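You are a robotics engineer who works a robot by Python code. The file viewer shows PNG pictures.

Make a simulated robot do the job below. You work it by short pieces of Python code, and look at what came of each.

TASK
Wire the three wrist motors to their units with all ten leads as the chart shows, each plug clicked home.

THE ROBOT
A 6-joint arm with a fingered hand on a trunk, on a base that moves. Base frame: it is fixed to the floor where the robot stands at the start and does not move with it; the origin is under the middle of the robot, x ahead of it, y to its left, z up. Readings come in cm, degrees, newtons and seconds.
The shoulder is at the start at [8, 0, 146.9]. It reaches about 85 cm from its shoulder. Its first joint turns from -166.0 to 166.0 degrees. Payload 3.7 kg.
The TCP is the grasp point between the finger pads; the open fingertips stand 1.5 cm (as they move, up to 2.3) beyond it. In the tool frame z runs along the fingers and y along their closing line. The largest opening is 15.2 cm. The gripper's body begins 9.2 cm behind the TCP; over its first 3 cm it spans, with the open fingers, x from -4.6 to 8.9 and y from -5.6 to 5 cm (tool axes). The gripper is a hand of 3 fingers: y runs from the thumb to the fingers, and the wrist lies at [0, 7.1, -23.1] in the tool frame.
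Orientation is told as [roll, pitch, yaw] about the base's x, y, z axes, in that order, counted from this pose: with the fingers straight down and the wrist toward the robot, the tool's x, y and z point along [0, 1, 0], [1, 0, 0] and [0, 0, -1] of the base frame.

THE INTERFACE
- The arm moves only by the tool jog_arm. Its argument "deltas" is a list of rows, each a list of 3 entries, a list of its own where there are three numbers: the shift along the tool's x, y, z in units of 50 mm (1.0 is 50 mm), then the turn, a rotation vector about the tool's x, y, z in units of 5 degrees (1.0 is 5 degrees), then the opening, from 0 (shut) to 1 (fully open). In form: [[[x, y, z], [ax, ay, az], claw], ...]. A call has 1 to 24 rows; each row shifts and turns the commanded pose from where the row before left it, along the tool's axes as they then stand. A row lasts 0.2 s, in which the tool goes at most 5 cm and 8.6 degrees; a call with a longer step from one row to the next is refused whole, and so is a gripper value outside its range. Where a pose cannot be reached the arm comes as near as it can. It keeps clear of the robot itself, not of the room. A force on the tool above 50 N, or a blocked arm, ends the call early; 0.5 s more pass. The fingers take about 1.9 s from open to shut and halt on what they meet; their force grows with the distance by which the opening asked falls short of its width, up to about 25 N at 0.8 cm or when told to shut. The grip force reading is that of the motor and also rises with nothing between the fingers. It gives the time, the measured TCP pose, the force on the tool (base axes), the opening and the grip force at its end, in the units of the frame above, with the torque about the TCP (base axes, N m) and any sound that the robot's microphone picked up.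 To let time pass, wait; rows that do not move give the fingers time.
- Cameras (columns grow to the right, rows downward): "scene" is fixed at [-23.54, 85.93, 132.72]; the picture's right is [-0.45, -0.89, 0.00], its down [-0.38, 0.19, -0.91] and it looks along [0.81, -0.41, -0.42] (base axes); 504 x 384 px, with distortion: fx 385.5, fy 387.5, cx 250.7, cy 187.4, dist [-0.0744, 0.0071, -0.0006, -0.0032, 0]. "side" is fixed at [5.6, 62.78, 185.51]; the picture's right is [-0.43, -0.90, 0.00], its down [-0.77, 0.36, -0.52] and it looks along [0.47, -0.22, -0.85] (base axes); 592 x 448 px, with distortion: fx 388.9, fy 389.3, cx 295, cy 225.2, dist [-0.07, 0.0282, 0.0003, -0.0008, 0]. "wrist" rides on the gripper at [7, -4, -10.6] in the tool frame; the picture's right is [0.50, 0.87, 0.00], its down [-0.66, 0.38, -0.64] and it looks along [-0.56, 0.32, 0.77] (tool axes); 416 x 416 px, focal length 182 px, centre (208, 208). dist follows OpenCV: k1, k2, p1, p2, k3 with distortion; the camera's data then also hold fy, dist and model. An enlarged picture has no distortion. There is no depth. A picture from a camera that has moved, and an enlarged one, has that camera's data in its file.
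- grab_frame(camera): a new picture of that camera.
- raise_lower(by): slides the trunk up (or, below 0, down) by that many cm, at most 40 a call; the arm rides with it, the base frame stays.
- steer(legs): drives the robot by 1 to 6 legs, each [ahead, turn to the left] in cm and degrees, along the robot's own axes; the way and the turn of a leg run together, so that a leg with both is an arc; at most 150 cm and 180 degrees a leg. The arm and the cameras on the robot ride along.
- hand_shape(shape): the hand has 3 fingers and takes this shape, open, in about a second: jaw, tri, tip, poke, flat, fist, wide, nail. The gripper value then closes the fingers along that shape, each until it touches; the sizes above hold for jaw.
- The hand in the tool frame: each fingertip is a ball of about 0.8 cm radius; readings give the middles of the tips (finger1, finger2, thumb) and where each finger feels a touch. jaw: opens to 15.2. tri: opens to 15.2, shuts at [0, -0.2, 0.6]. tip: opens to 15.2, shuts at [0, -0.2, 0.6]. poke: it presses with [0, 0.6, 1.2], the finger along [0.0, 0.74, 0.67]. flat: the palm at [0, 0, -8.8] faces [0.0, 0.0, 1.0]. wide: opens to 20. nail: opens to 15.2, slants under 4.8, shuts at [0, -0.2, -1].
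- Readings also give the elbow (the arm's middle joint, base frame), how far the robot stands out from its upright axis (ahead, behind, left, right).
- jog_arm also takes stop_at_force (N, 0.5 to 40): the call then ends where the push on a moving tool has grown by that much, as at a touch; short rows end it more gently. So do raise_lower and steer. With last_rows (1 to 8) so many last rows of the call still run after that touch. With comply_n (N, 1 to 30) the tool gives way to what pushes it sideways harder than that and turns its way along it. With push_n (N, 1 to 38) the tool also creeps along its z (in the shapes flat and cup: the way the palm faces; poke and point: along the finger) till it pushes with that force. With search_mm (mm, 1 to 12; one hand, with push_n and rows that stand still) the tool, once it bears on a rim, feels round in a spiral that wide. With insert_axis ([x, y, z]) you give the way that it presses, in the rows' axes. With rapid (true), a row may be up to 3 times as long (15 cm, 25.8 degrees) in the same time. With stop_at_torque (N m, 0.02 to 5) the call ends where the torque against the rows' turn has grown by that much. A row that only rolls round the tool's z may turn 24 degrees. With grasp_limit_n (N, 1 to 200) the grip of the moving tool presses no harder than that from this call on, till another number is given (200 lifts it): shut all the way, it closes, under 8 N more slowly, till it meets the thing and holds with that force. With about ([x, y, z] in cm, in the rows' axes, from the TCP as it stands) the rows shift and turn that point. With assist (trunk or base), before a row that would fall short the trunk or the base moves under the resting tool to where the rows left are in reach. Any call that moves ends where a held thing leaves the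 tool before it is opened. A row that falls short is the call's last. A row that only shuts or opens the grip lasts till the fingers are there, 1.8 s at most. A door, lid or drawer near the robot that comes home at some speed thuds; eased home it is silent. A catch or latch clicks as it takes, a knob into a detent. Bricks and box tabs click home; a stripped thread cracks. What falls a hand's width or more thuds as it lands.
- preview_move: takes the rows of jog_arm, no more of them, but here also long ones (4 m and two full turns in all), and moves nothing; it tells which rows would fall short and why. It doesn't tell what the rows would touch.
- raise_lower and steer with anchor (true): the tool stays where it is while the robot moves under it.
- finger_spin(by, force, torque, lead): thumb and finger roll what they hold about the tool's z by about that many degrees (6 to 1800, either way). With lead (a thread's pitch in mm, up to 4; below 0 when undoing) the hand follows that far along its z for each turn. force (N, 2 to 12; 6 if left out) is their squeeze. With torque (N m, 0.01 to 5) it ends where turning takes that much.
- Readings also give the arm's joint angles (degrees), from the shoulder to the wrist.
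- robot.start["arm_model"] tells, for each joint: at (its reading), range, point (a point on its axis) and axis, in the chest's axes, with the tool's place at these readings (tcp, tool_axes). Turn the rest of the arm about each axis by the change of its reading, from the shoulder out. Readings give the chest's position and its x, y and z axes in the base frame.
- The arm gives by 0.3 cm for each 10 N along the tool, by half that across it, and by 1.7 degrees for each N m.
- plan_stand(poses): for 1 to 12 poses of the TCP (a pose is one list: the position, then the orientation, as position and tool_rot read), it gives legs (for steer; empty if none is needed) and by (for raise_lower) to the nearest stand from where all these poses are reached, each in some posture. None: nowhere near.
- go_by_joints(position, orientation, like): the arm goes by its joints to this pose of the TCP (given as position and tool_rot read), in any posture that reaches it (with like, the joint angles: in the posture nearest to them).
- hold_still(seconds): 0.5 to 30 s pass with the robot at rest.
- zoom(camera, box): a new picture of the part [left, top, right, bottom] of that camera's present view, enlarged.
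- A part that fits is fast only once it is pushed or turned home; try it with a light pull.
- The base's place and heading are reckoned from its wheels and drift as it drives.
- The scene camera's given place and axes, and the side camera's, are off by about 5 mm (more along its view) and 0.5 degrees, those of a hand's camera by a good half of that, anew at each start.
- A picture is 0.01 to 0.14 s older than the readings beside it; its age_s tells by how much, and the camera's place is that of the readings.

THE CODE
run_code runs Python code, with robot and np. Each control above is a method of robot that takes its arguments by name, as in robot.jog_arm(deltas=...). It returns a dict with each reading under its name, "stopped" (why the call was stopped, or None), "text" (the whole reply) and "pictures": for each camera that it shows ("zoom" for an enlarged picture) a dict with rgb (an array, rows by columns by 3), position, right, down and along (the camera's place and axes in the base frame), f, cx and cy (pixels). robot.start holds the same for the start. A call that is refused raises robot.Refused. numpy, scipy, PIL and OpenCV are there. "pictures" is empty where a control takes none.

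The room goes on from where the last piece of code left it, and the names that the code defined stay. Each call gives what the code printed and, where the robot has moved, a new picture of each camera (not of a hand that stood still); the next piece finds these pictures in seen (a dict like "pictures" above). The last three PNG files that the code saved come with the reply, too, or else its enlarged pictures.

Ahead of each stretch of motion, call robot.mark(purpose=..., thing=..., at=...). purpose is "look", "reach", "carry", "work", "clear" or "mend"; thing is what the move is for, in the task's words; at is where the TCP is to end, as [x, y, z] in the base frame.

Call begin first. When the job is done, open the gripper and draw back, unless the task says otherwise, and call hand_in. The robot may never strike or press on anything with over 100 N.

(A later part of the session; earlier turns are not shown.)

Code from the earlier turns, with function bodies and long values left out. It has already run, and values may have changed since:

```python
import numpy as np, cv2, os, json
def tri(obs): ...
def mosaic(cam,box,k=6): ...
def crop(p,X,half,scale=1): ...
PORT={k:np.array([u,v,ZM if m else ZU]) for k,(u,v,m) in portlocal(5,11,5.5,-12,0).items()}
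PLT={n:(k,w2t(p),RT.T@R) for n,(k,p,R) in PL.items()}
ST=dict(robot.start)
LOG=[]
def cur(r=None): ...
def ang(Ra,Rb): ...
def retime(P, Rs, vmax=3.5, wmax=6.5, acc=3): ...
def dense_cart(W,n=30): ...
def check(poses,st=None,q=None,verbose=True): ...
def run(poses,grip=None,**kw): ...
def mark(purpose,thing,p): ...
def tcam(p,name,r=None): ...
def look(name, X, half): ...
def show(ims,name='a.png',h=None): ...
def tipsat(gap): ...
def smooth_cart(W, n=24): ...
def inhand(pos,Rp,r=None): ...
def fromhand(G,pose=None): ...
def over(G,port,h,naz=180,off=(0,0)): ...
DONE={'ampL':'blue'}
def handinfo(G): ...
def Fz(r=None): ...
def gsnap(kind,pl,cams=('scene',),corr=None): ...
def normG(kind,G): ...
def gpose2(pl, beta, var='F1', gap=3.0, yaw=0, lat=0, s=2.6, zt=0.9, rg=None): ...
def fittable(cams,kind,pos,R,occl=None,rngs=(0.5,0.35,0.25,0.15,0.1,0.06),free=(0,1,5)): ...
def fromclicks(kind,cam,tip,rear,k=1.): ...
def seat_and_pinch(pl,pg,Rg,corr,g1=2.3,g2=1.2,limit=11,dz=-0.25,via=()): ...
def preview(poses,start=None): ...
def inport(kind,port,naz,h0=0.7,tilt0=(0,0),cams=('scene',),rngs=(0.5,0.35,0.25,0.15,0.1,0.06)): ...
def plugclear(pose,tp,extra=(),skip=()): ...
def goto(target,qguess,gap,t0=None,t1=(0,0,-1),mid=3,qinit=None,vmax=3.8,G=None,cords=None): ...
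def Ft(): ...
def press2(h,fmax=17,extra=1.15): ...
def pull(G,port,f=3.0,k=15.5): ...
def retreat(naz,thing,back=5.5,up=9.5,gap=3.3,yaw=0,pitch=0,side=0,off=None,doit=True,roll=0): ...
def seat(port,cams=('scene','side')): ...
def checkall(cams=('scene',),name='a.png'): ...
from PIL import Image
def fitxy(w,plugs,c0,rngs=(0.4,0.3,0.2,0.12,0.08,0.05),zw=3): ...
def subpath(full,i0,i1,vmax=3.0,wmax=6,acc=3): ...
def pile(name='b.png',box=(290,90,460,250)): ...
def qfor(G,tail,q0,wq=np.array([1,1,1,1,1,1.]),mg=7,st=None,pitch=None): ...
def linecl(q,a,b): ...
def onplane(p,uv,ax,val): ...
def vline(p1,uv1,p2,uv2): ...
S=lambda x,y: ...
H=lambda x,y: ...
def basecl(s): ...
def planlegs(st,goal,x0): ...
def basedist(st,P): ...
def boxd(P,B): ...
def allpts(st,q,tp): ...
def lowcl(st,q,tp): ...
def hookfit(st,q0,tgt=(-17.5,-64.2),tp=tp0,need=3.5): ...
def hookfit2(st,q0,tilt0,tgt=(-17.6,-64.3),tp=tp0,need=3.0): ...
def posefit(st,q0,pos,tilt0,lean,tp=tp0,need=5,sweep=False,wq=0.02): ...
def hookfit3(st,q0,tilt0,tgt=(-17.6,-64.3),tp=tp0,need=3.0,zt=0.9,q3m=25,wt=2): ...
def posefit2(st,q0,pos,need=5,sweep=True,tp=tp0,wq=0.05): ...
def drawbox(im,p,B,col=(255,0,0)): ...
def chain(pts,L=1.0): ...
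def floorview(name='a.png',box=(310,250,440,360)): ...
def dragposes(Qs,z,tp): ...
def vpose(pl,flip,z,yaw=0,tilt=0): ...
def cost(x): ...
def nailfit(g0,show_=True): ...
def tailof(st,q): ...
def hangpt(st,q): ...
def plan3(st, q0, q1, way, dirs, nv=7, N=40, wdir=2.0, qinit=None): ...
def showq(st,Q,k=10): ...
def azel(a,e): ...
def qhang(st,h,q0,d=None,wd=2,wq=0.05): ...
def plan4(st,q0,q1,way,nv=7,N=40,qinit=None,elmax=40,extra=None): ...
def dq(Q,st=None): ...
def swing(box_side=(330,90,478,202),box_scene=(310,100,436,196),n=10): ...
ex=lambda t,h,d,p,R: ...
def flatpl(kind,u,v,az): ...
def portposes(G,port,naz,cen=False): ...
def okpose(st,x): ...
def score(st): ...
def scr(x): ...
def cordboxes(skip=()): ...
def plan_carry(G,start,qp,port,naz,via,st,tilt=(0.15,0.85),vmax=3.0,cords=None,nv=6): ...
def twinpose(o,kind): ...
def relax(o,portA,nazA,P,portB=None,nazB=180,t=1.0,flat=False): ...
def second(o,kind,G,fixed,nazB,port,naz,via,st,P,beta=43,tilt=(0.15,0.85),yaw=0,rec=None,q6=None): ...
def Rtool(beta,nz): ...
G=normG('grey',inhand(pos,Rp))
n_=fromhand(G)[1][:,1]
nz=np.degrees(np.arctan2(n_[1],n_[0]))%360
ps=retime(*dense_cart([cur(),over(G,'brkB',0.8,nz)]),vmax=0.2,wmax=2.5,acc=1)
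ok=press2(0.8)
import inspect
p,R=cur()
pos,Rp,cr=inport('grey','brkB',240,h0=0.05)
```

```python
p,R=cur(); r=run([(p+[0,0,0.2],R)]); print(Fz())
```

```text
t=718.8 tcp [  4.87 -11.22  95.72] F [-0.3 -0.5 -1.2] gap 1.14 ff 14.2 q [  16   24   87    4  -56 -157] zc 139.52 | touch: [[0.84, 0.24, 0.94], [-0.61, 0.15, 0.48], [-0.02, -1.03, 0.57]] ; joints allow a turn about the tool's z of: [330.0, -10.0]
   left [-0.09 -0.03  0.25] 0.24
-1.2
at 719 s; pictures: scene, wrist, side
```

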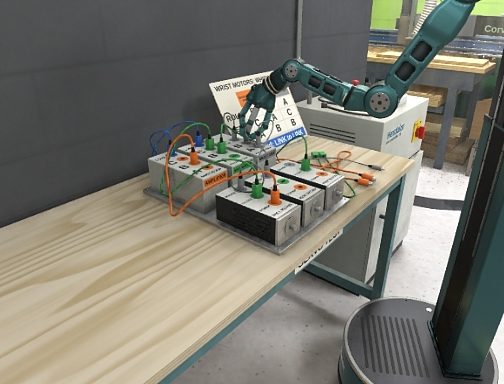

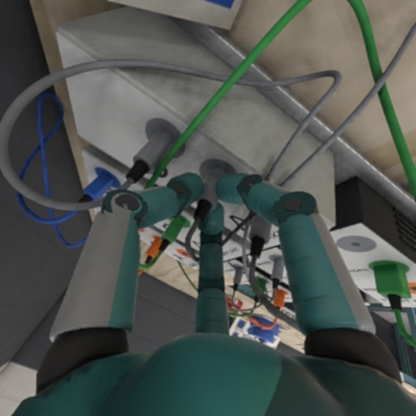

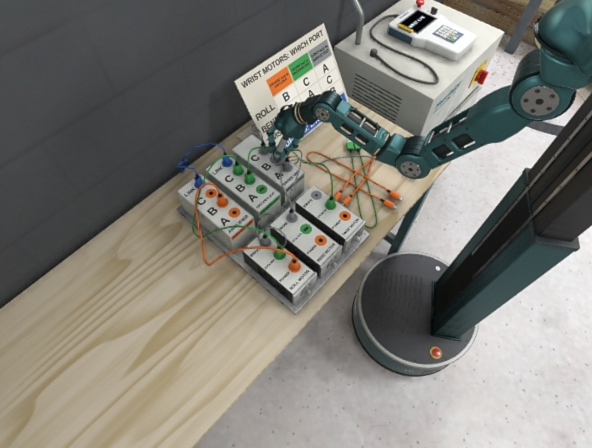

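```python
p,R=cur(); r=run([(p+[0,0,0.15],R)]); print(Fz())
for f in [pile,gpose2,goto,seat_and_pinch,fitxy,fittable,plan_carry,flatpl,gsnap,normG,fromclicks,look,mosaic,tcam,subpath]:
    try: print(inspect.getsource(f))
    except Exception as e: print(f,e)
print(PLT)
```

```text
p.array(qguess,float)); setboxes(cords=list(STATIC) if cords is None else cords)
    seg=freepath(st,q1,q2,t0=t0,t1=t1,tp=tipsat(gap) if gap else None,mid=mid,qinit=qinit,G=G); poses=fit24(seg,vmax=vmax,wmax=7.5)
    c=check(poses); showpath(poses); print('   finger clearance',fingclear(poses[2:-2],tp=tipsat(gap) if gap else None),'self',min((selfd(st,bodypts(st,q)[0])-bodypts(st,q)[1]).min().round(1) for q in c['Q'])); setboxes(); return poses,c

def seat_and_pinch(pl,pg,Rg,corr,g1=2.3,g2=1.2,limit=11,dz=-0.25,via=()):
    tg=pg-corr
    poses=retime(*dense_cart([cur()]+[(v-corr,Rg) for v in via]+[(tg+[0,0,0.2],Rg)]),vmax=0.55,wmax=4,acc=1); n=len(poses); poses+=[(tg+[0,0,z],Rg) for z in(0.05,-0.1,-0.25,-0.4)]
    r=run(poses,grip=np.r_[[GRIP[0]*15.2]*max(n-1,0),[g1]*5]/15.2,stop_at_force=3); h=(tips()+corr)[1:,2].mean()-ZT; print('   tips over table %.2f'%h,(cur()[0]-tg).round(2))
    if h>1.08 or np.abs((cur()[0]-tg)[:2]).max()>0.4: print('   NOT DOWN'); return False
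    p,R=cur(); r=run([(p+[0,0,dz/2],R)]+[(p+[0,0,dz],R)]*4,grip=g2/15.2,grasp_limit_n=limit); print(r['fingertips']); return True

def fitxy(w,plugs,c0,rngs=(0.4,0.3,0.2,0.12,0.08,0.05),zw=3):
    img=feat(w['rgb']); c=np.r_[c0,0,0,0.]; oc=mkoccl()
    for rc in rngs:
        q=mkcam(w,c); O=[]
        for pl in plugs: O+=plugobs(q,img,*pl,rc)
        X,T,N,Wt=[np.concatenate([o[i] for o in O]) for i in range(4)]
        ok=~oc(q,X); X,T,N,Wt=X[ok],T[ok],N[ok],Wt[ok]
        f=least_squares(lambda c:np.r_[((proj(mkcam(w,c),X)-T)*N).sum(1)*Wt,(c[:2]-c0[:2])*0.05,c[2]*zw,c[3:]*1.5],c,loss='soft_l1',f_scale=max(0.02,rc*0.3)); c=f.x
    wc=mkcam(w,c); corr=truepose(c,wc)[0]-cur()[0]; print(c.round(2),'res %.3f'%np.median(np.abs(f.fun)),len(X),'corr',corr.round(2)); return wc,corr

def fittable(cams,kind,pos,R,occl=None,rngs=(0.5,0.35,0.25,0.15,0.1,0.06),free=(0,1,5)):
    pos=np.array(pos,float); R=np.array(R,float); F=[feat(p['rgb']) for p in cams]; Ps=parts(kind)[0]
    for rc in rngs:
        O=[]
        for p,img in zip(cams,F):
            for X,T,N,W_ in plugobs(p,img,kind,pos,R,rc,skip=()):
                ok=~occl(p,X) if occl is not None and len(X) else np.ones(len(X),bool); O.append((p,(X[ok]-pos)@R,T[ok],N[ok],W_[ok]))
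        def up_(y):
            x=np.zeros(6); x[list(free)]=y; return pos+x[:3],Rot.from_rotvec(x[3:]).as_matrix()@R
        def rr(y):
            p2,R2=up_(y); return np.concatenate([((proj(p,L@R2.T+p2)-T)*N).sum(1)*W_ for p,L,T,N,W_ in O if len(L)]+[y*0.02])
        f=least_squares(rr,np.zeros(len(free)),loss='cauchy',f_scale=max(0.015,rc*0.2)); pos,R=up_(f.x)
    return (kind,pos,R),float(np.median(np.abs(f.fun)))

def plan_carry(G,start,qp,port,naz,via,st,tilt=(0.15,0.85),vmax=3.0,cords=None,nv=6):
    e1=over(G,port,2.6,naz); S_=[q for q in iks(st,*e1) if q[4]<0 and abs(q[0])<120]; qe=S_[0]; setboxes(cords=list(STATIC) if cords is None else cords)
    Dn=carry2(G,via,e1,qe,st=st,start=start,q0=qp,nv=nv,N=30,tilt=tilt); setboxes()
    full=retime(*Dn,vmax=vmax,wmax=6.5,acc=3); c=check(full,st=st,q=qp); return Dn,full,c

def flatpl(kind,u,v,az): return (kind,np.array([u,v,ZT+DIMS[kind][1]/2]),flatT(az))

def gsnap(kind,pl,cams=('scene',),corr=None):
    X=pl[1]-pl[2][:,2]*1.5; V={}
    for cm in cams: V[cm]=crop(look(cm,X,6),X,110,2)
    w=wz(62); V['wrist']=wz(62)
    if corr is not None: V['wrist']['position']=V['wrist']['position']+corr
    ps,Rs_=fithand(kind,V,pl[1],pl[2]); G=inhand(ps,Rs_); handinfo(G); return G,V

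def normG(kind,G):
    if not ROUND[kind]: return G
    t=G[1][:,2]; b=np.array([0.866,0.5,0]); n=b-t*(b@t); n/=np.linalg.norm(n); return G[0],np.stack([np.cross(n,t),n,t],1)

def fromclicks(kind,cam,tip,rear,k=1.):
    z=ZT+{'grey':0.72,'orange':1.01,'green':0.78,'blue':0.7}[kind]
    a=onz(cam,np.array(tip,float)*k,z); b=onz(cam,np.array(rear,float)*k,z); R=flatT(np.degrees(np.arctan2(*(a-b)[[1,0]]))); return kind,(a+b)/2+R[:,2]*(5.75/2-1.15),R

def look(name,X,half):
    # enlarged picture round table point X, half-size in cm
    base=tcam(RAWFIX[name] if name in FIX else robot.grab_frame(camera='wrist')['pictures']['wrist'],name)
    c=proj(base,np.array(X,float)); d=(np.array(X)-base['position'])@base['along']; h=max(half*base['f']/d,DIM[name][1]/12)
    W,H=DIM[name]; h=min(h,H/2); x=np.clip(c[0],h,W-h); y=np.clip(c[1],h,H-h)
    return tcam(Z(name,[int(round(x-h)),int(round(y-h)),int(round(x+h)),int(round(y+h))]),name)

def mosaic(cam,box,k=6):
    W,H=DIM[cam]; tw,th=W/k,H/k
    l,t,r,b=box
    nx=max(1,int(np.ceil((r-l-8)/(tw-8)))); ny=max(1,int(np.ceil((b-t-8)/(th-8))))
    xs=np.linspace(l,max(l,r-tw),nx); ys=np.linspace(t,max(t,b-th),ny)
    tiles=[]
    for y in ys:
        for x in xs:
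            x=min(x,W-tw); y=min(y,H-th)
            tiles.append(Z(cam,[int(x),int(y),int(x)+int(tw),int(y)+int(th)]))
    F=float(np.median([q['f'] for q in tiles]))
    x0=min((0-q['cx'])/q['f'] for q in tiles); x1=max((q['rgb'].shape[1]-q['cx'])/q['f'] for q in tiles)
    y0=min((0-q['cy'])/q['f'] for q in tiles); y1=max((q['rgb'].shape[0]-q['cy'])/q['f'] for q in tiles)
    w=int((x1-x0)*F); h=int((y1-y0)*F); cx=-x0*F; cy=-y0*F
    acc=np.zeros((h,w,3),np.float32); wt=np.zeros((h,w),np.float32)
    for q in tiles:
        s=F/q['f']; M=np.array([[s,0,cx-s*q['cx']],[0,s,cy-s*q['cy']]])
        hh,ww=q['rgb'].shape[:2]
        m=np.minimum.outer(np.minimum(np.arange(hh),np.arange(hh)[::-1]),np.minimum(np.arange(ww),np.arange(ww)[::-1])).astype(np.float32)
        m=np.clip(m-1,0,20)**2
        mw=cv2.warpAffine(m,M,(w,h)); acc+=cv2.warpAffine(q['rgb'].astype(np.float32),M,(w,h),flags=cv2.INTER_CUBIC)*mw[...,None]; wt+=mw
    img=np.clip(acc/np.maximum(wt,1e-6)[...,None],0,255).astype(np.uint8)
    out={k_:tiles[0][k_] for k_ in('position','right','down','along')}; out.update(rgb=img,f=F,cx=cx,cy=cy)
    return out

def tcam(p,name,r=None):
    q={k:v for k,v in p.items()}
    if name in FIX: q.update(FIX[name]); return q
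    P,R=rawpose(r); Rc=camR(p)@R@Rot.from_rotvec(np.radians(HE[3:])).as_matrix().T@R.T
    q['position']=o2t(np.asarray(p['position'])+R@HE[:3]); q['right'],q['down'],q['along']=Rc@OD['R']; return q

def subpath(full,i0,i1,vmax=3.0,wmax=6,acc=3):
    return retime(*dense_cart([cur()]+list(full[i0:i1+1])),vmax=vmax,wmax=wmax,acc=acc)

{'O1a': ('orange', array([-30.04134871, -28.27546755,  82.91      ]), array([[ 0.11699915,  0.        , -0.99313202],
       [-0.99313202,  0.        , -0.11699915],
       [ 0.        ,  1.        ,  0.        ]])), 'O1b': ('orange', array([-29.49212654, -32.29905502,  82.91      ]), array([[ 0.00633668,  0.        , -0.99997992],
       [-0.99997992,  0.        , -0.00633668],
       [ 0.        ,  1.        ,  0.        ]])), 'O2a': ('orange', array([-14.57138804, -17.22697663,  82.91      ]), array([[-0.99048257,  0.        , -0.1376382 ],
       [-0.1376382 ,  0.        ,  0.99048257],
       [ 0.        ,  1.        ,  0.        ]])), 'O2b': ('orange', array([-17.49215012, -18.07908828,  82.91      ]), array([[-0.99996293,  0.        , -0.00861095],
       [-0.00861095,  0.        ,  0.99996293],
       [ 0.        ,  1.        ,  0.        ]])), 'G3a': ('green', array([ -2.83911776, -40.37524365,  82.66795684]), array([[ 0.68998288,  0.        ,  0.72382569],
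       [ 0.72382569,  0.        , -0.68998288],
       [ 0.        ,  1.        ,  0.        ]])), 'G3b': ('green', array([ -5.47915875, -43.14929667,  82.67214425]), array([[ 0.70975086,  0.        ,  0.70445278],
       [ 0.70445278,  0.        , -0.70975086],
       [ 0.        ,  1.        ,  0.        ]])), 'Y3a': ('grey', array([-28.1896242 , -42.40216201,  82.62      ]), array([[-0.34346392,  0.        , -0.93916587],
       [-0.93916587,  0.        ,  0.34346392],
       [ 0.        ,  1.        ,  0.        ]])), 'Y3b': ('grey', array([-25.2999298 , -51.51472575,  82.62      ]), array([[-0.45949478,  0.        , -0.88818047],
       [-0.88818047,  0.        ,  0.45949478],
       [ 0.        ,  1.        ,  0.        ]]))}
at 719 s; pictures: scene, wrist, side
```

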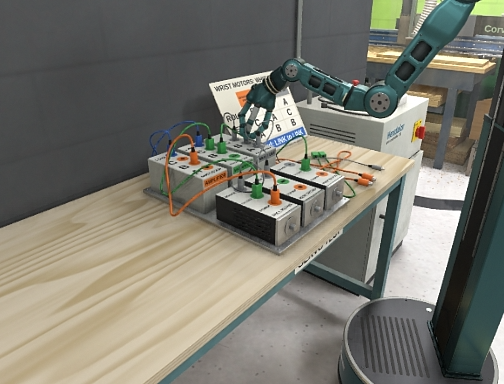

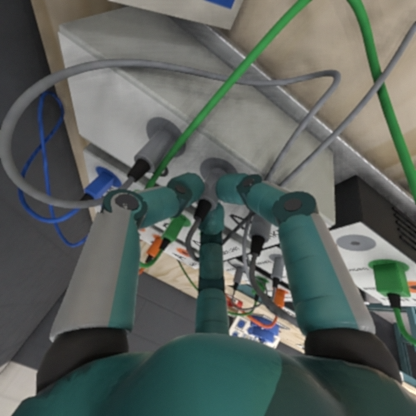

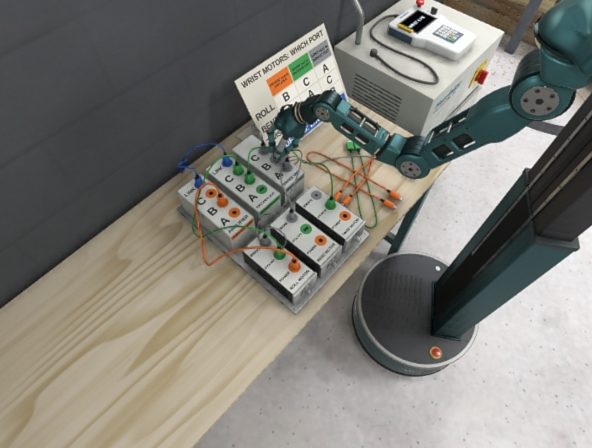

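```python
print(Ft(),cur()[0],ST['finger_gap'])
PV=pile()
```

```text
[-2.00173447 -1.06445249 -2.5       ] [  4.87280878 -11.31347769  95.92014311] 1.14
at 719 s; pictures: b.png
```

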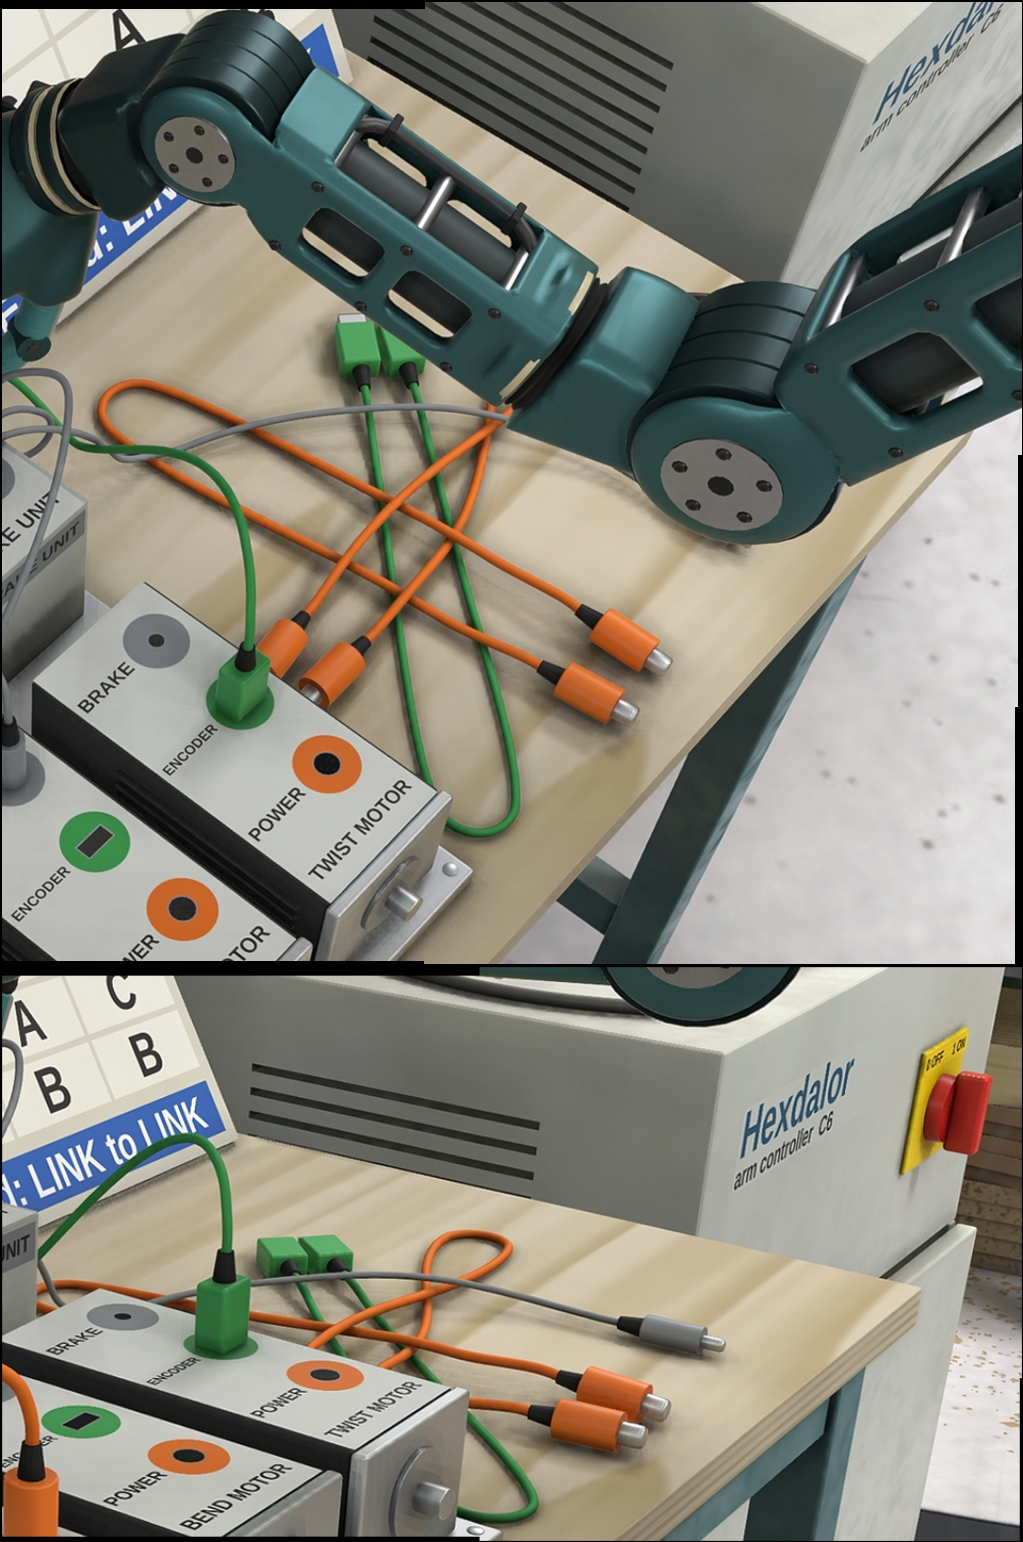

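```python
DONE['brkB']='grey'
r=retreat(240,'grey plug at brake B',back=4.2,up=11,gap=2.9,off=np.array([0,0,-0.3]))
```

```text
rows 6 margins [144.  88.  39. 157.  35.  13.] hand 3.6 arm 13.5 maxdq 5 end [  20.   27.  108.    7.  -80. -159.]
   self 7.5 plugs 0.6
   preview: every row is in reach
t=721.4 tcp [  2.67 -14.89 106.91] F [-1.   0.3  0.5] gap 2.97 ff 0.0 q [  21   27  108    7  -80 -159] zc 139.58 | joints allow a turn about the tool's z of: [70.0, -10.0]
   left [ 0.11 -0.06 -0.29] 0.42
at 721 s; pictures: scene, wrist, side
```

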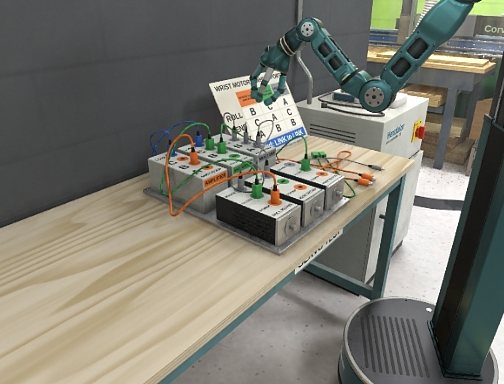

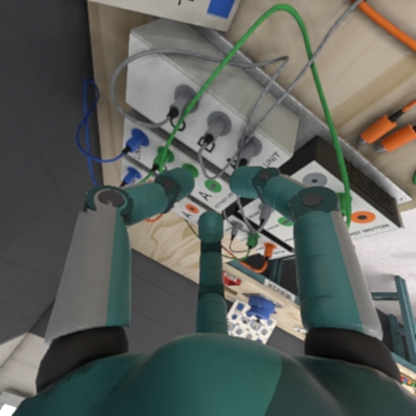

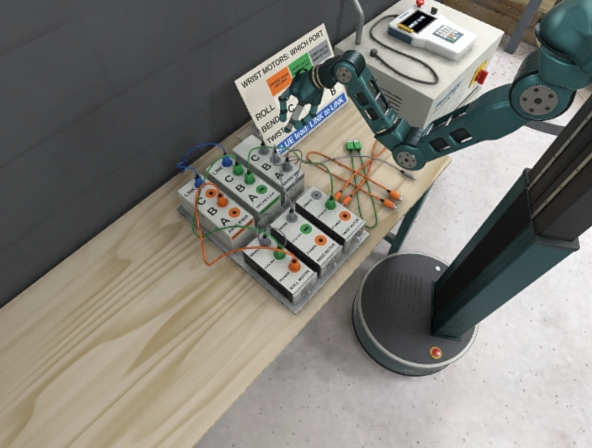

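```python
def rig(name='b.png'):
    m=tcam(mosaic('side',[170,120,370,310]),'side'); m2=tcam(mosaic('scene',[140,90,350,240]),'scene')
    Image.fromarray(m['rgb']).save(name); Image.fromarray(m2['rgb']).save('c.png'); return m,m2
RV=rig()
w=tcam(mosaic('wrist',[80,0,400,280],k=3),'wrist'); Image.fromarray(w['rgb']).save('a.png')
for p_ in('brkA','brkB','brkC'): print(p_,seat(p_)[:3])
```

```text
brkA (np.float64(0.16241987245065842), np.float64(2.1638313896234456), np.float64(0.00944469612868172))
brkB (np.float64(0.1924763960513819), np.float64(2.3425083845058574), np.float64(0.013260427159203773))
brkC (np.float64(-0.033331329832978714), np.float64(0.8147386119721676), np.float64(0.011323603728476107))
at 721 s; pictures: b.png, c.png, a.png
```

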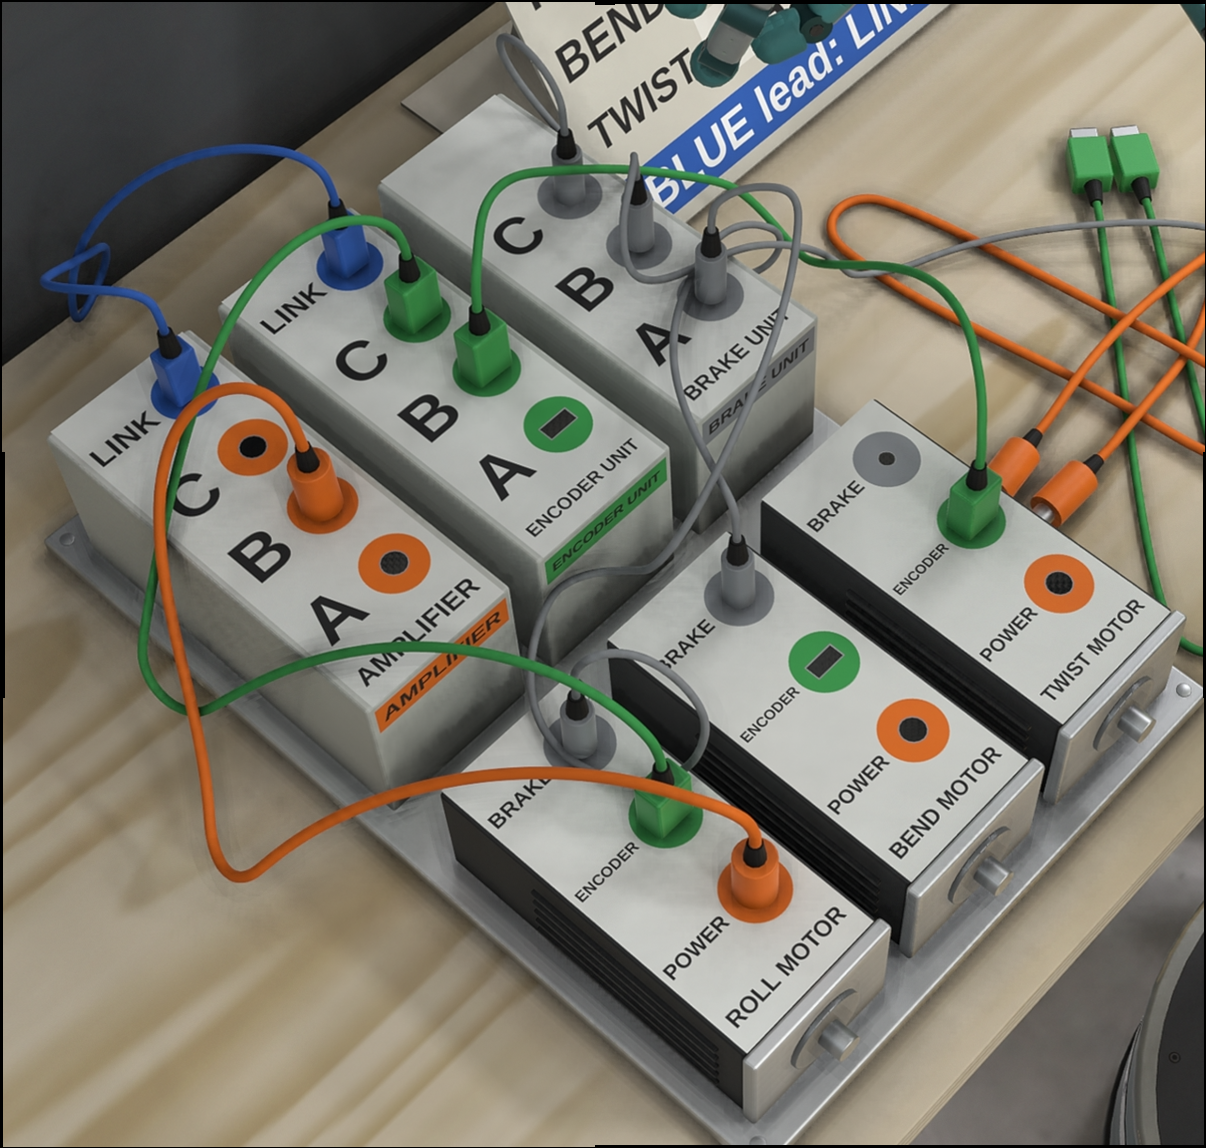

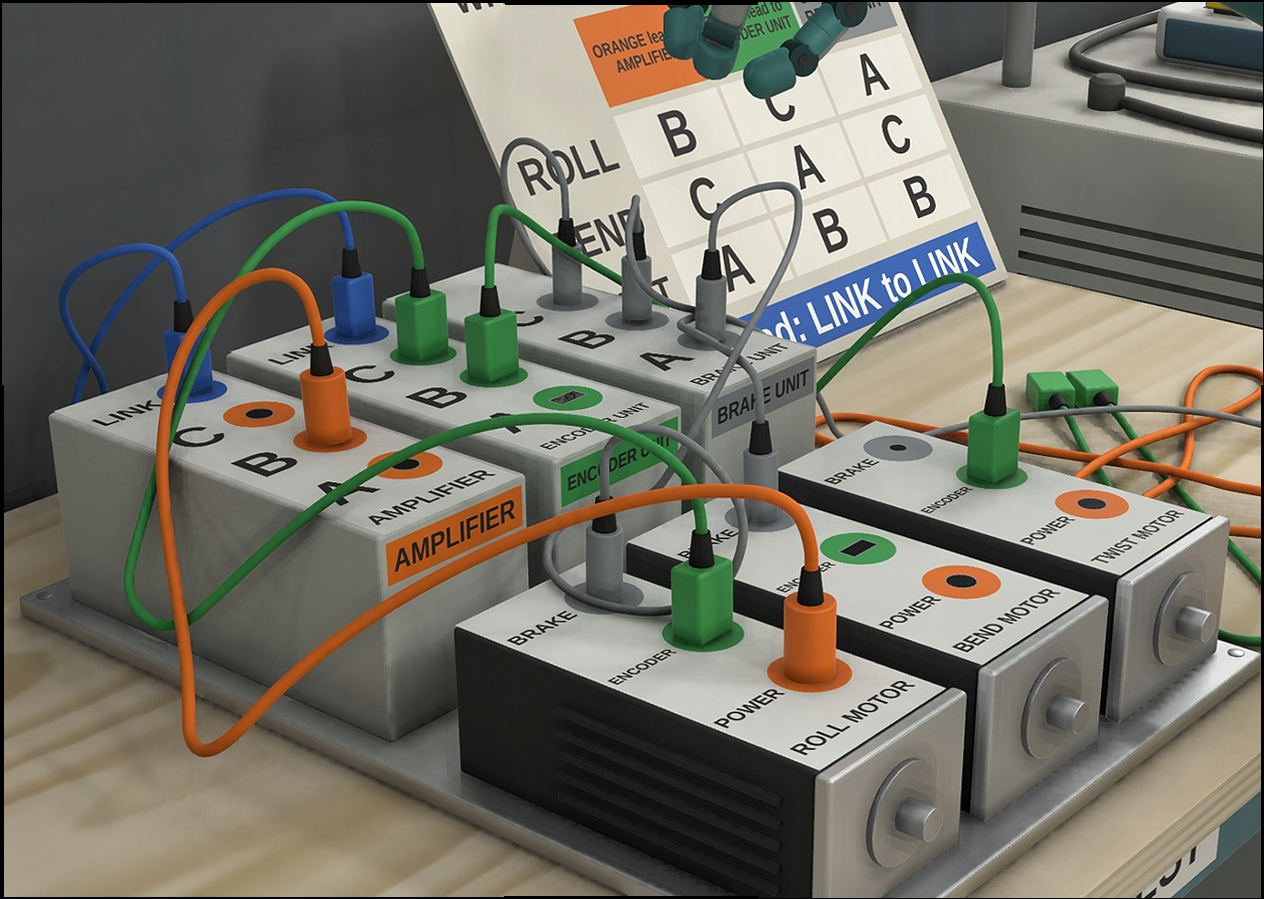

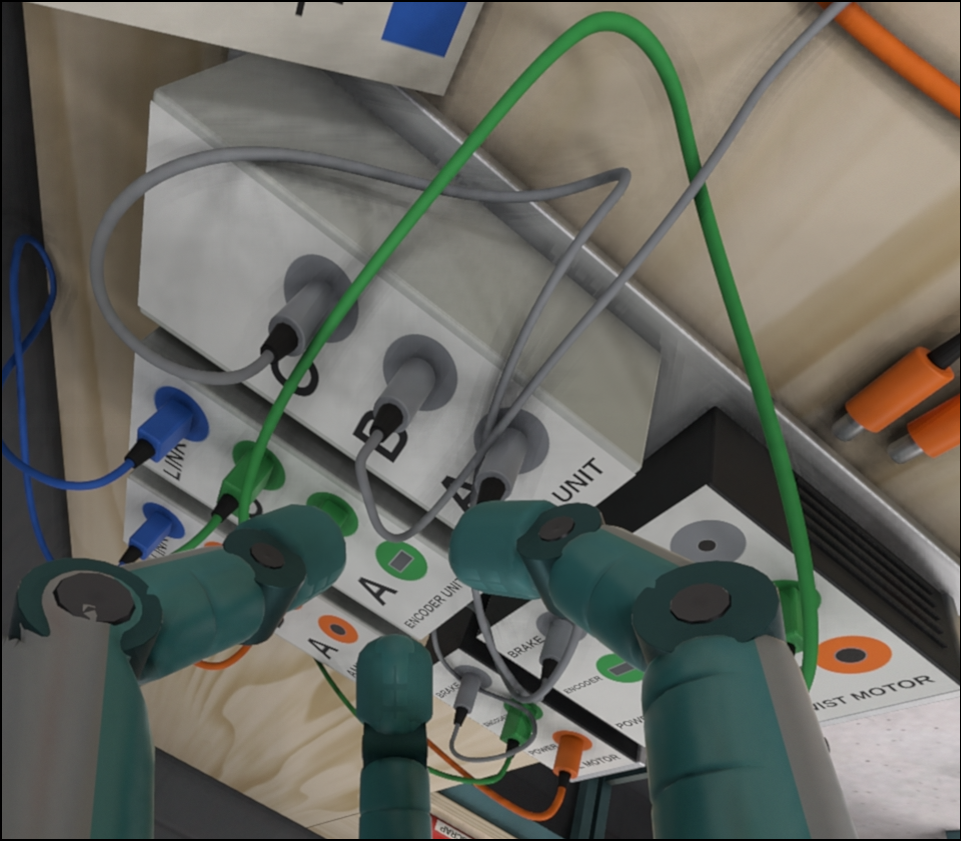

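```python
X=PORT['brkB']+[0,0,2]
a=look('scene',X,6); b=look('side',X,6)
ims=[]
for p_ in('brkC','brkB','brkA','bendB','rollB'):
    h,t,res,im=seat(p_); print(p_,round(h,2),round(t,1)); ims.append(im)
show(ims,h=360)
Image.fromarray(cv2.resize(crop(a,X,170,3)['rgb'],(1000,1000))).save('b.png')
```

```text
brkC -0.03 0.8
brkB 0.19 2.3
brkA 0.16 2.2
bendB 0.05 2.7
rollB 0.01 1.0
at 721 s; pictures: a.png, b.png
```

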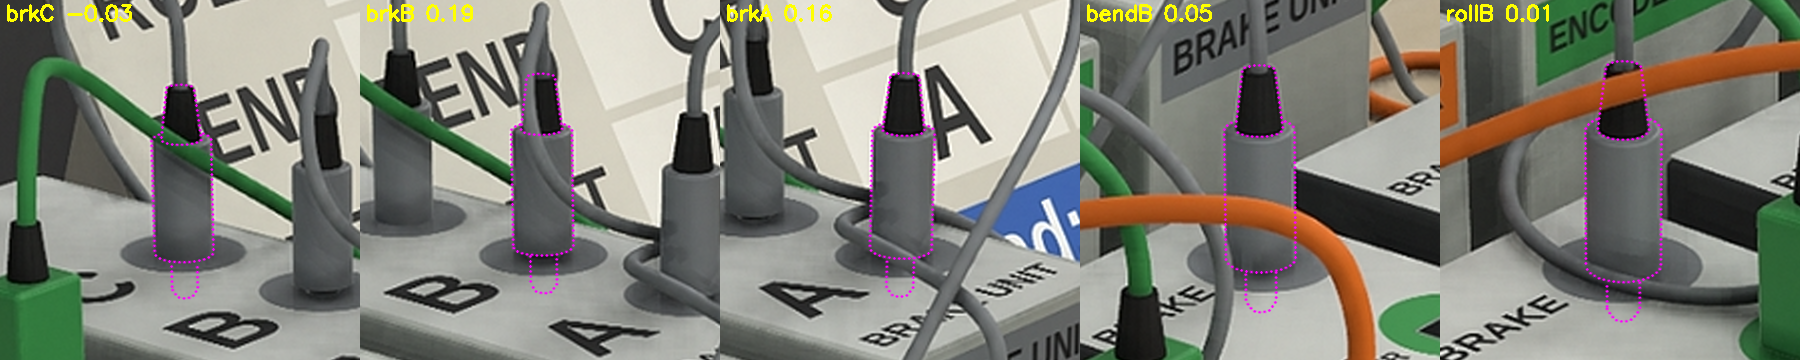

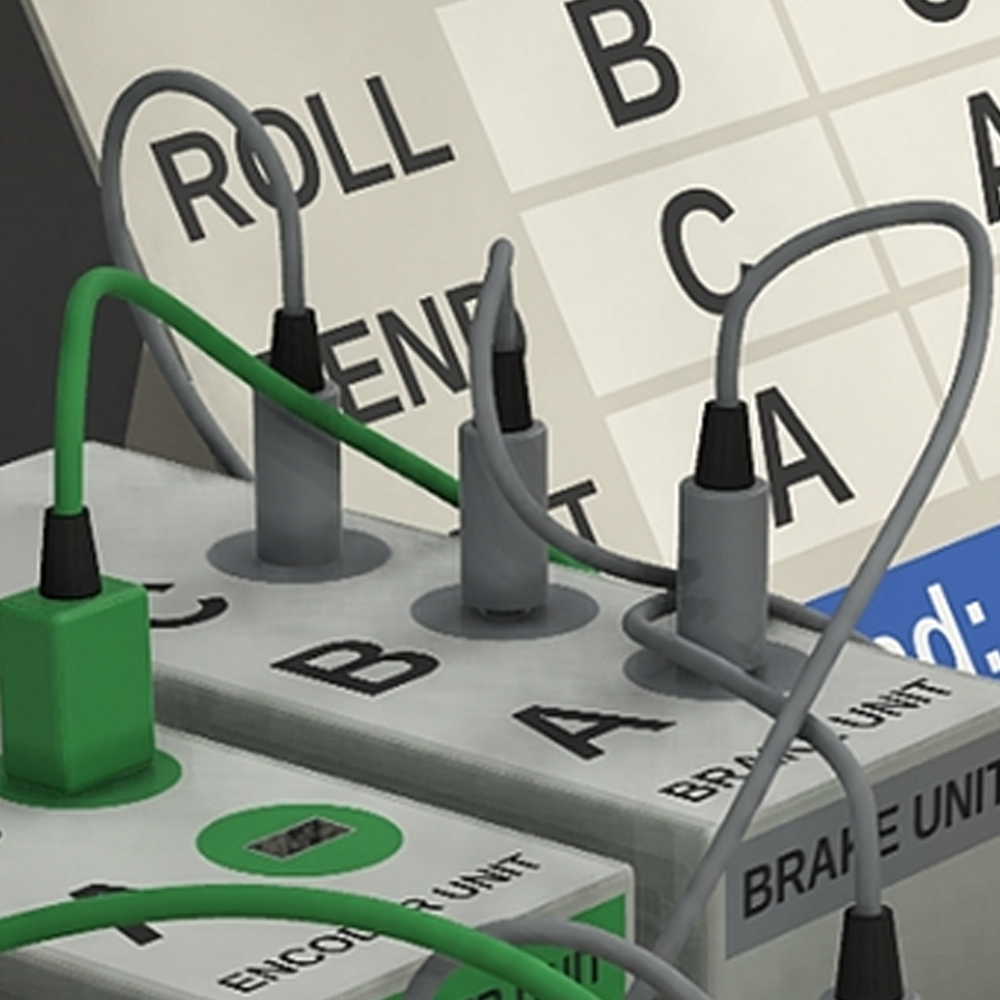

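```python
for i,r_ in enumerate(LOG):
    ls=[l for l in r_['text'].split('\n') if 'sound' in l.lower() or 'heard' in l.lower() or 'snap' in l.lower() or 'click' in l.lower()]
    if ls: print(i,r_['time'],np.round(r_['position'],1),np.round(r_['force'],1),ls)
checkall(('scene','side'))
```

```text
8 27.6 [79.8 56.  95.1] [-2.   0.8 11.8] ['heard: snap']
17 49.8 [84.1 46.  95.4] [-1.1 -0.6  9.7] ['heard: snap']
22 63.0 [56.6 57.3 95.6] [-0.3  0.2  0.1] ['heard: thud']
36 92.7 [59.2 36.2 92.3] [-3.7  0.6 12.7] ['heard: snap']
57 137.9 [84.2 34.3 96.1] [-2.8  0.9 10. ] ['heard: snap']
75 177.1 [55.  46.9 92.7] [-1.7 -1.2 11. ] ['heard: snap']
77 180.5 [55.  47.  94.5] [ 0.1 -0.3 -0.1] ['heard: pop']
79 184.3 [54.9 46.9 92.7] [ 1.  -0.6 10. ] ['heard: snap']
100 230.7 [75.2 30.5 95.9] [-0.8 -0.9 12.8] ['heard: snap']
111 257.8 [79.3 43.9 95.6] [-1.6  1.3  7.9] ['heard: snap']
125 288.1 [49.8 43.8 92.2] [-1.   0.2  7.9] ['heard: snap']
135 311.9 [58.1 23.5 92.3] [-1.8  1.5 10. ] ['heard: snap']
148 341.4 [74.6 42.1 95.8] [ 1.2 -0.6 -0.9] ['heard: snap']
153 353.1 [ 83.3   5.2 105.4] [ 0.6  1.  -1. ] ['heard: pop, pop']
171 433.6 [58.  24.2 92.7] [ 1.  -0.2  3.6] ['heard: snap']
182 459.8 [75.3 43.  95.8] [-2.5 -3.5  4.7] ['heard: snap']
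194 485.9 [45.7 42.2 92.3] [-1.2 -0.9  3. ] ['heard: snap']
206 514.7 [71.3 52.8 95.5] [-0.7 -1.8 13.3] ['heard: snap']
262 716.0 [82.1 31.1 95.9] [-2.2 -2.5 13.4] ['heard: snap']
   ampL blue   h -0.01 tilt 2.0 res 0.013
   encL blue   h 0.02 tilt 0.8 res 0.011
  bendB grey   h 0.04 tilt 2.8 res 0.008
   brkC grey   h -0.03 tilt 0.7 res 0.011
  rollB grey   h 0.01 tilt 1.0 res 0.007
   brkA grey   h 0.16 tilt 2.1 res 0.009
   encC green  h -0.01 tilt 0.2 res 0.011
  rollE green  h 0.01 tilt 1.0 res 0.008
 twistE green  h -0.00 tilt 1.1 res 0.010
   encB green  h 0.01 tilt 1.4 res 0.010
  rollP orange h -0.04 tilt 1.4 res 0.008
   ampB orange h 0.07 tilt 3.1 res 0.011
   brkB grey   h 0.19 tilt 2.3 res 0.013
at 721 s; pictures: a.png
```

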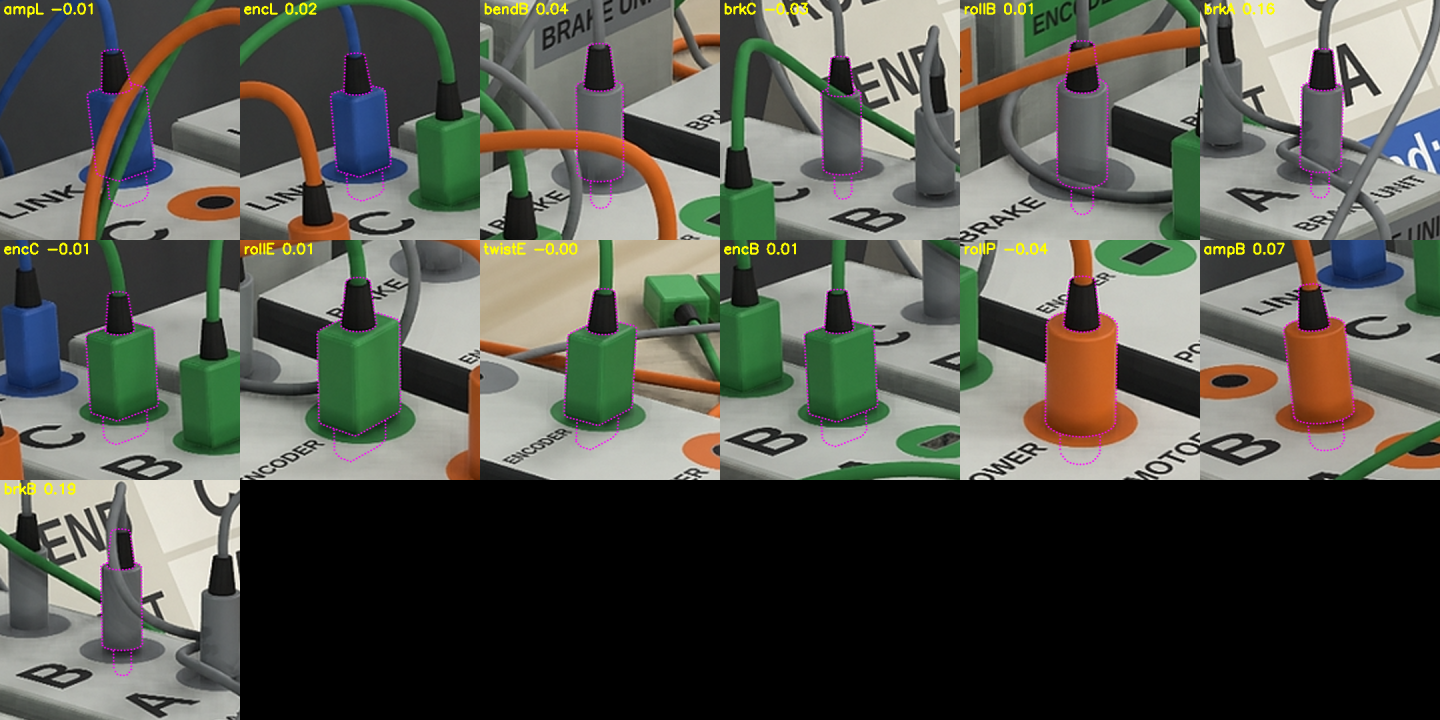

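```python
ms,mc=RV
def tri2(ps,pc): 
    return tri([ms,mc],[np.array(ps,float),np.array(pc,float)])
for nm,ps,pc in [('Y3 apex',(634,154),(637,197)),('Y3 mid',(622,235),(630,255)),('Y3 low',(655,283),(662,303)),('Y2 apex',(765,187),(775,187)),('Y2 r',(798,225),(797,225)),('G2 apex',(520,178),(505,208)),('G2',(600,168),(570,252)),('Y1 apex',(505,35),(522,143))]:
    try: print(nm,tri2(ps,pc))
    except Exception as e: print(e)
handinfo(G)
pg,Rg=over(G,'brkB',0.19,240); print(pg, ang(Rg,cur()[1]))
T=pg+tipsat(2.9)@Rg.T
for t in T: d=t-PORT['brkB']; print(d.round(2),np.degrees(np.arctan2(d[1],d[0])).round())
```

```text
tri() takes 1 positional argument but 2 were given
tri() takes 1 positional argument but 2 were given
tri() takes 1 positional argument but 2 were given
tri() takes 1 positional argument but 2 were given
tri() takes 1 positional argument but 2 were given
tri() takes 1 positional argument but 2 were given
tri() takes 1 positional argument but 2 were given
tri() takes 1 positional argument but 2 were given
  tips in plug frame [[-0.07, 1.93, -1.26], [-2.12, -1.25, -2.81], [1.98, -1.32, -2.76]] beta 25
[  4.92961965 -11.0162022   95.87688595] 0.4147131037883845
[-0.99 -1.59  1.51] -122.0
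[-1.17  2.06  3.02] 120.0
[2.27 0.12 2.94] 3.0
at 721 s; pictures: none, as the robot has not moved
```

```python
def tri2(ps,pc): 
    X,e=tri([(ms,np.array(ps,float)),(mc,np.array(pc,float))]); return X.round(1),np.round(e,2)
for nm,ps,pc in [('Y3 apex',(634,154),(637,197)),('Y3 mid',(622,235),(630,255)),('Y3 low',(655,283),(662,303)),('Y2 apex',(765,187),(775,187)),('Y2 r',(798,225),(797,225)),('G2 apex',(520,178),(505,208)),('G2',(600,168),(570,252)),('Y1 apex',(505,35),(522,143))]:
    print(nm,tri2(ps,pc))
for nm,pw,pc in [('Y3 apex',(362,462),(637,197)),('Y3 mid',(375,515),(628,240)),('Y3 low',(410,538),(645,290)),('Y3 low2',(465,480),(690,308))]:
    X,e=tri([(w,np.array(pw,float)),(mc,np.array(pc,float))]); print(nm,X.round(1),np.round(e,2))
print(PORT['brkB'],PORT['brkA'])
```

```text
Y3 apex (array([  4.9, -11. ,  99.6]), array([0.03, 0.03]))
Y3 mid (array([ 3. , -8.1, 97.6]), array([0.09, 0.09]))
Y3 low (array([ 1. , -8.3, 95.4]), array([0.09, 0.09]))
Y2 apex (array([ -2.3, -12.9, 101. ]), array([0.28, 0.28]))
Y2 r (array([ -3.8, -13.3,  99.2]), array([0.01, 0.01]))
G2 apex (array([ 8.6, -5.8, 99.4]), array([0.61, 0.61]))
G2 (array([  8.8, -11.1,  95.8]), array([0.77, 0.77]))
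Y1 apex (array([ 14.1, -11.7, 100.8]), array([0.3, 0.3]))
Y3 apex [  5.  -11.1  99.6] [0.01 0.01]
Y3 mid [ 3.2 -8.1 98.4] [0.19 0.19]
Y3 low [ 0.9 -6.5 96.7] [0.38 0.38]
Y3 low2 [ 0.5 -9.6 94.9] [0.29 0.29]
[  5.         -11.          92.87984175] [  0.         -11.          92.87984175]
at 721 s; pictures: none, as the robot has not moved
```

```python
for nz in (200,210,215,225):
    pg,Rg=over(G,'brkB',0.19,nz); T=pg+tipsat(2.3)@Rg.T
    a=Rg[:,2]
    ps=retime(*smooth_cart([cur(),(pg-a*5.5+[0,0,1.0],Rg),(pg-a*2.5+[0,0,0.6],Rg),(pg,Rg)]),vmax=2.0,wmax=6,acc=2); c=check(ps)
    print(nz,T.round(1).tolist(),min(plugclear(x,tipsat(2.3)) for x in ps))
```

```text
  rows 12 margins [145.  90.  38. 123.  32.  16.] hand 1.0 arm 10.4 maxdq 7 end [   3.   25.   84.  -41.  -71. -104.]
200 [[3.5, -11.5, 94.5], [5.4, -9.0, 95.8], [6.6, -12.2, 95.8]] -0.2
  rows 10 margins [145.  89.  38. 132.  36.  16.] hand 1.2 arm 10.8 maxdq 7 end [   6.   23.   87.  -32.  -65. -115.]
210 [[3.6, -11.7, 94.5], [5.0, -8.9, 95.8], [6.8, -11.9, 95.8]] 0.1
  rows 9 margins [145.  88.  39. 137.  36.  16.] hand 1.3 arm 11.1 maxdq 7 end [   8.   23.   88.  -27.  -62. -122.]
215 [[3.7, -11.9, 94.5], [4.9, -8.9, 95.8], [6.8, -11.7, 95.8]] 0.1
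  rows 8 margins [145.  88.  39. 149.  37.  16.] hand 1.5 arm 11.7 maxdq 7 end [  11.   22.   89.  -15.  -58. -135.]
225 [[3.8, -12.1, 94.5], [4.5, -9.0, 95.8], [6.9, -11.4, 95.8]] 0.1
at 721 s; pictures: none, as the robot has not moved
```

```python
nz=218
pg,Rg=over(G,'brkB',0.19,nz,off=(-0.05,-0.1)); a=Rg[:,2]
ps=retime(*smooth_cart([cur(),(pg-a*6+[0,0,1.0],Rg),(pg-a*2.5+[0,0,0.8],Rg),(pg,Rg)]),vmax=1.5,wmax=6,acc=2); c=check(ps)
pc=min(plugclear(x,tipsat(2.5),skip=('brkB',)) for x in ps); print(pc,[plugclear(x,tipsat(2.5)) for x in ps])
if pc>0.3 and preview(ps):
    mark('mend','grey plug at brake B: press it flush',pg)
    r=run(ps[:-4],grip=2.5/15.2); r=run(ps[-4:],stop_at_force=3)
    pos,Rp,cr=inport('grey','brkB',nz,h0=0.19)
```

```text
rows 10 margins [145.  88.  39. 140.  36.  17.] hand 1.4 arm 11.3 maxdq 7 end [   9.   22.   89.  -24.  -60. -126.]
1.2 [8.0, 7.1, 5.9, 4.5, 3.1, 2.1, 1.4, 0.6, 0.5, 0.2]
   preview: every row is in reach
t=722.9 tcp [  3.35 -12.31 100.71] F [-0.1 -0.3  0.1] gap 2.48 ff 0.1 q [  10   22  101  -20  -71 -131] zc 139.58 | joints allow a turn about the tool's z of: [70.0, -30.0]
   left [0.03 0.03 0.04] 0.32
t=725.4 tcp [  4.88 -11.08  95.85] F [-0.4 -0.3  0.2] gap 2.49 ff 0.0 q [   9   22   89  -23  -60 -126] zc 139.58 | joints allow a turn about the tool's z of: [110.0, -30.0]
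   left [ 0.   -0.01  0.03] 0.21
cam fix [ 0.15 -0.18 -0.35  0.37  0.    0.02] res 0.007 n 169
  h 0.20 tilt [-0.4  1.4] off [ 0.02 -0.01] top leans [0.03 0.01] res 0.009 true-reading [ 0.14 -0.13 -0.28]
at 725 s; pictures: scene, wrist, side, a.png
```

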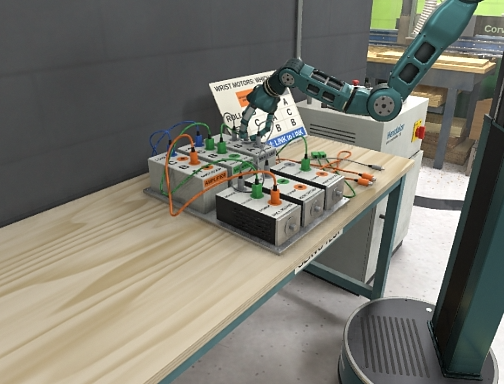

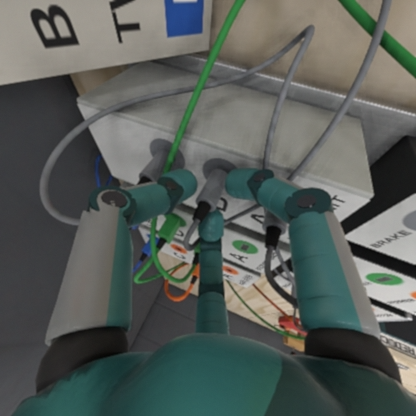

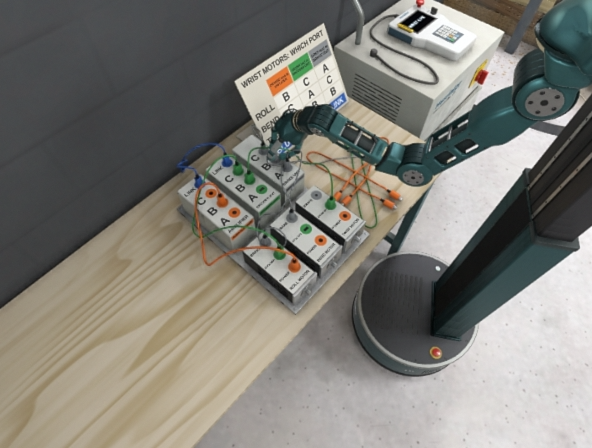

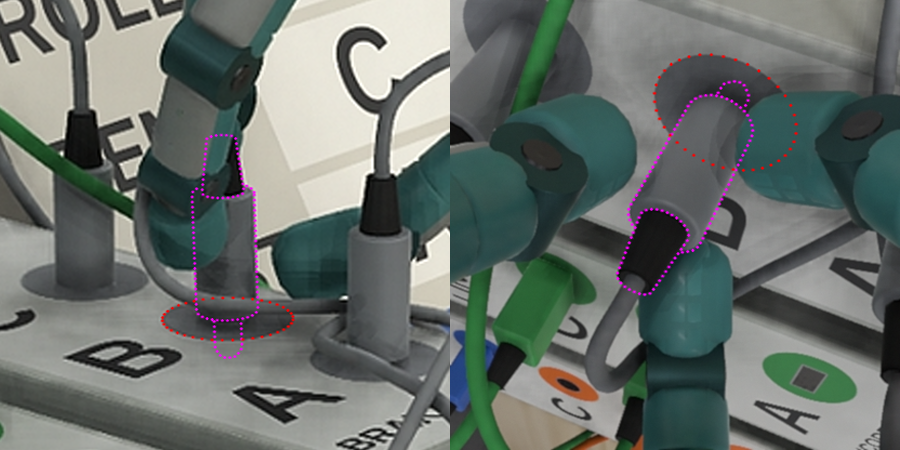

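```python
p,R=cur(); p2=p+[-0.08,0.18,0.1]
r=run([(p2,R)]*4,grip=0,grasp_limit_n=20); print(Ft())
mark('work','grey plug at brake B: press it flush',p2-[0,0,0.2])
p,R=cur(); r=run([(p+[0,0,-0.19*(i+1)],R) for i in range(6)],stop_at_force=11)
pos,Rp,cr=inport('grey','brkB',nz,h0=0.1)
```

```text
t=726.8 tcp [  4.61 -11.02  95.92] F [-2.  -1.1 -0.3] gap 1.37 ff 14.0 q [   9   22   89  -24  -61 -126] zc 139.58 | mean force: [-0.54, -0.48, 0.47] ; touch: [[0.57, 0.33, 0.98], [-0.77, 0.13, 0.57], [-0.19, -1.19, 0.5]] ; joints allow a turn about the tool's z of: [110.0, -30.0]
   left [0.19 0.12 0.03] 0.1
[-2.00173447 -1.06445249 -0.3       ]
t=728.7 tcp [  4.67 -10.98  95.78] F [-3.2 -2.4  1.6] gap 1.28 ff 20.5 q [   8   22   89  -24  -60 -126] zc 139.55 | touch: [[0.62, 0.34, 1.04], [-0.85, 0.25, 0.61], [-0.17, -1.17, 0.56]] ; joints allow a turn about the tool's z of: [110.0, -30.0] ; stopped in row 6: the force on the tool changed by as much as was asked; the commanded pose now lies on the row's line, as far along as the tool got
   left [-0.06 -0.04 -1.  ] 0.0
cam fix [-0.01 -0.25 -0.25  0.41 -0.01 -0.13] res 0.004 n 204
  h -0.29 tilt [-7.8  3.1] off [ 0.   -0.02] top leans [0.05 0.14] res 0.008 true-reading [ 0.01 -0.2  -0.17]
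at 729 s; pictures: scene, wrist, side, a.png
```

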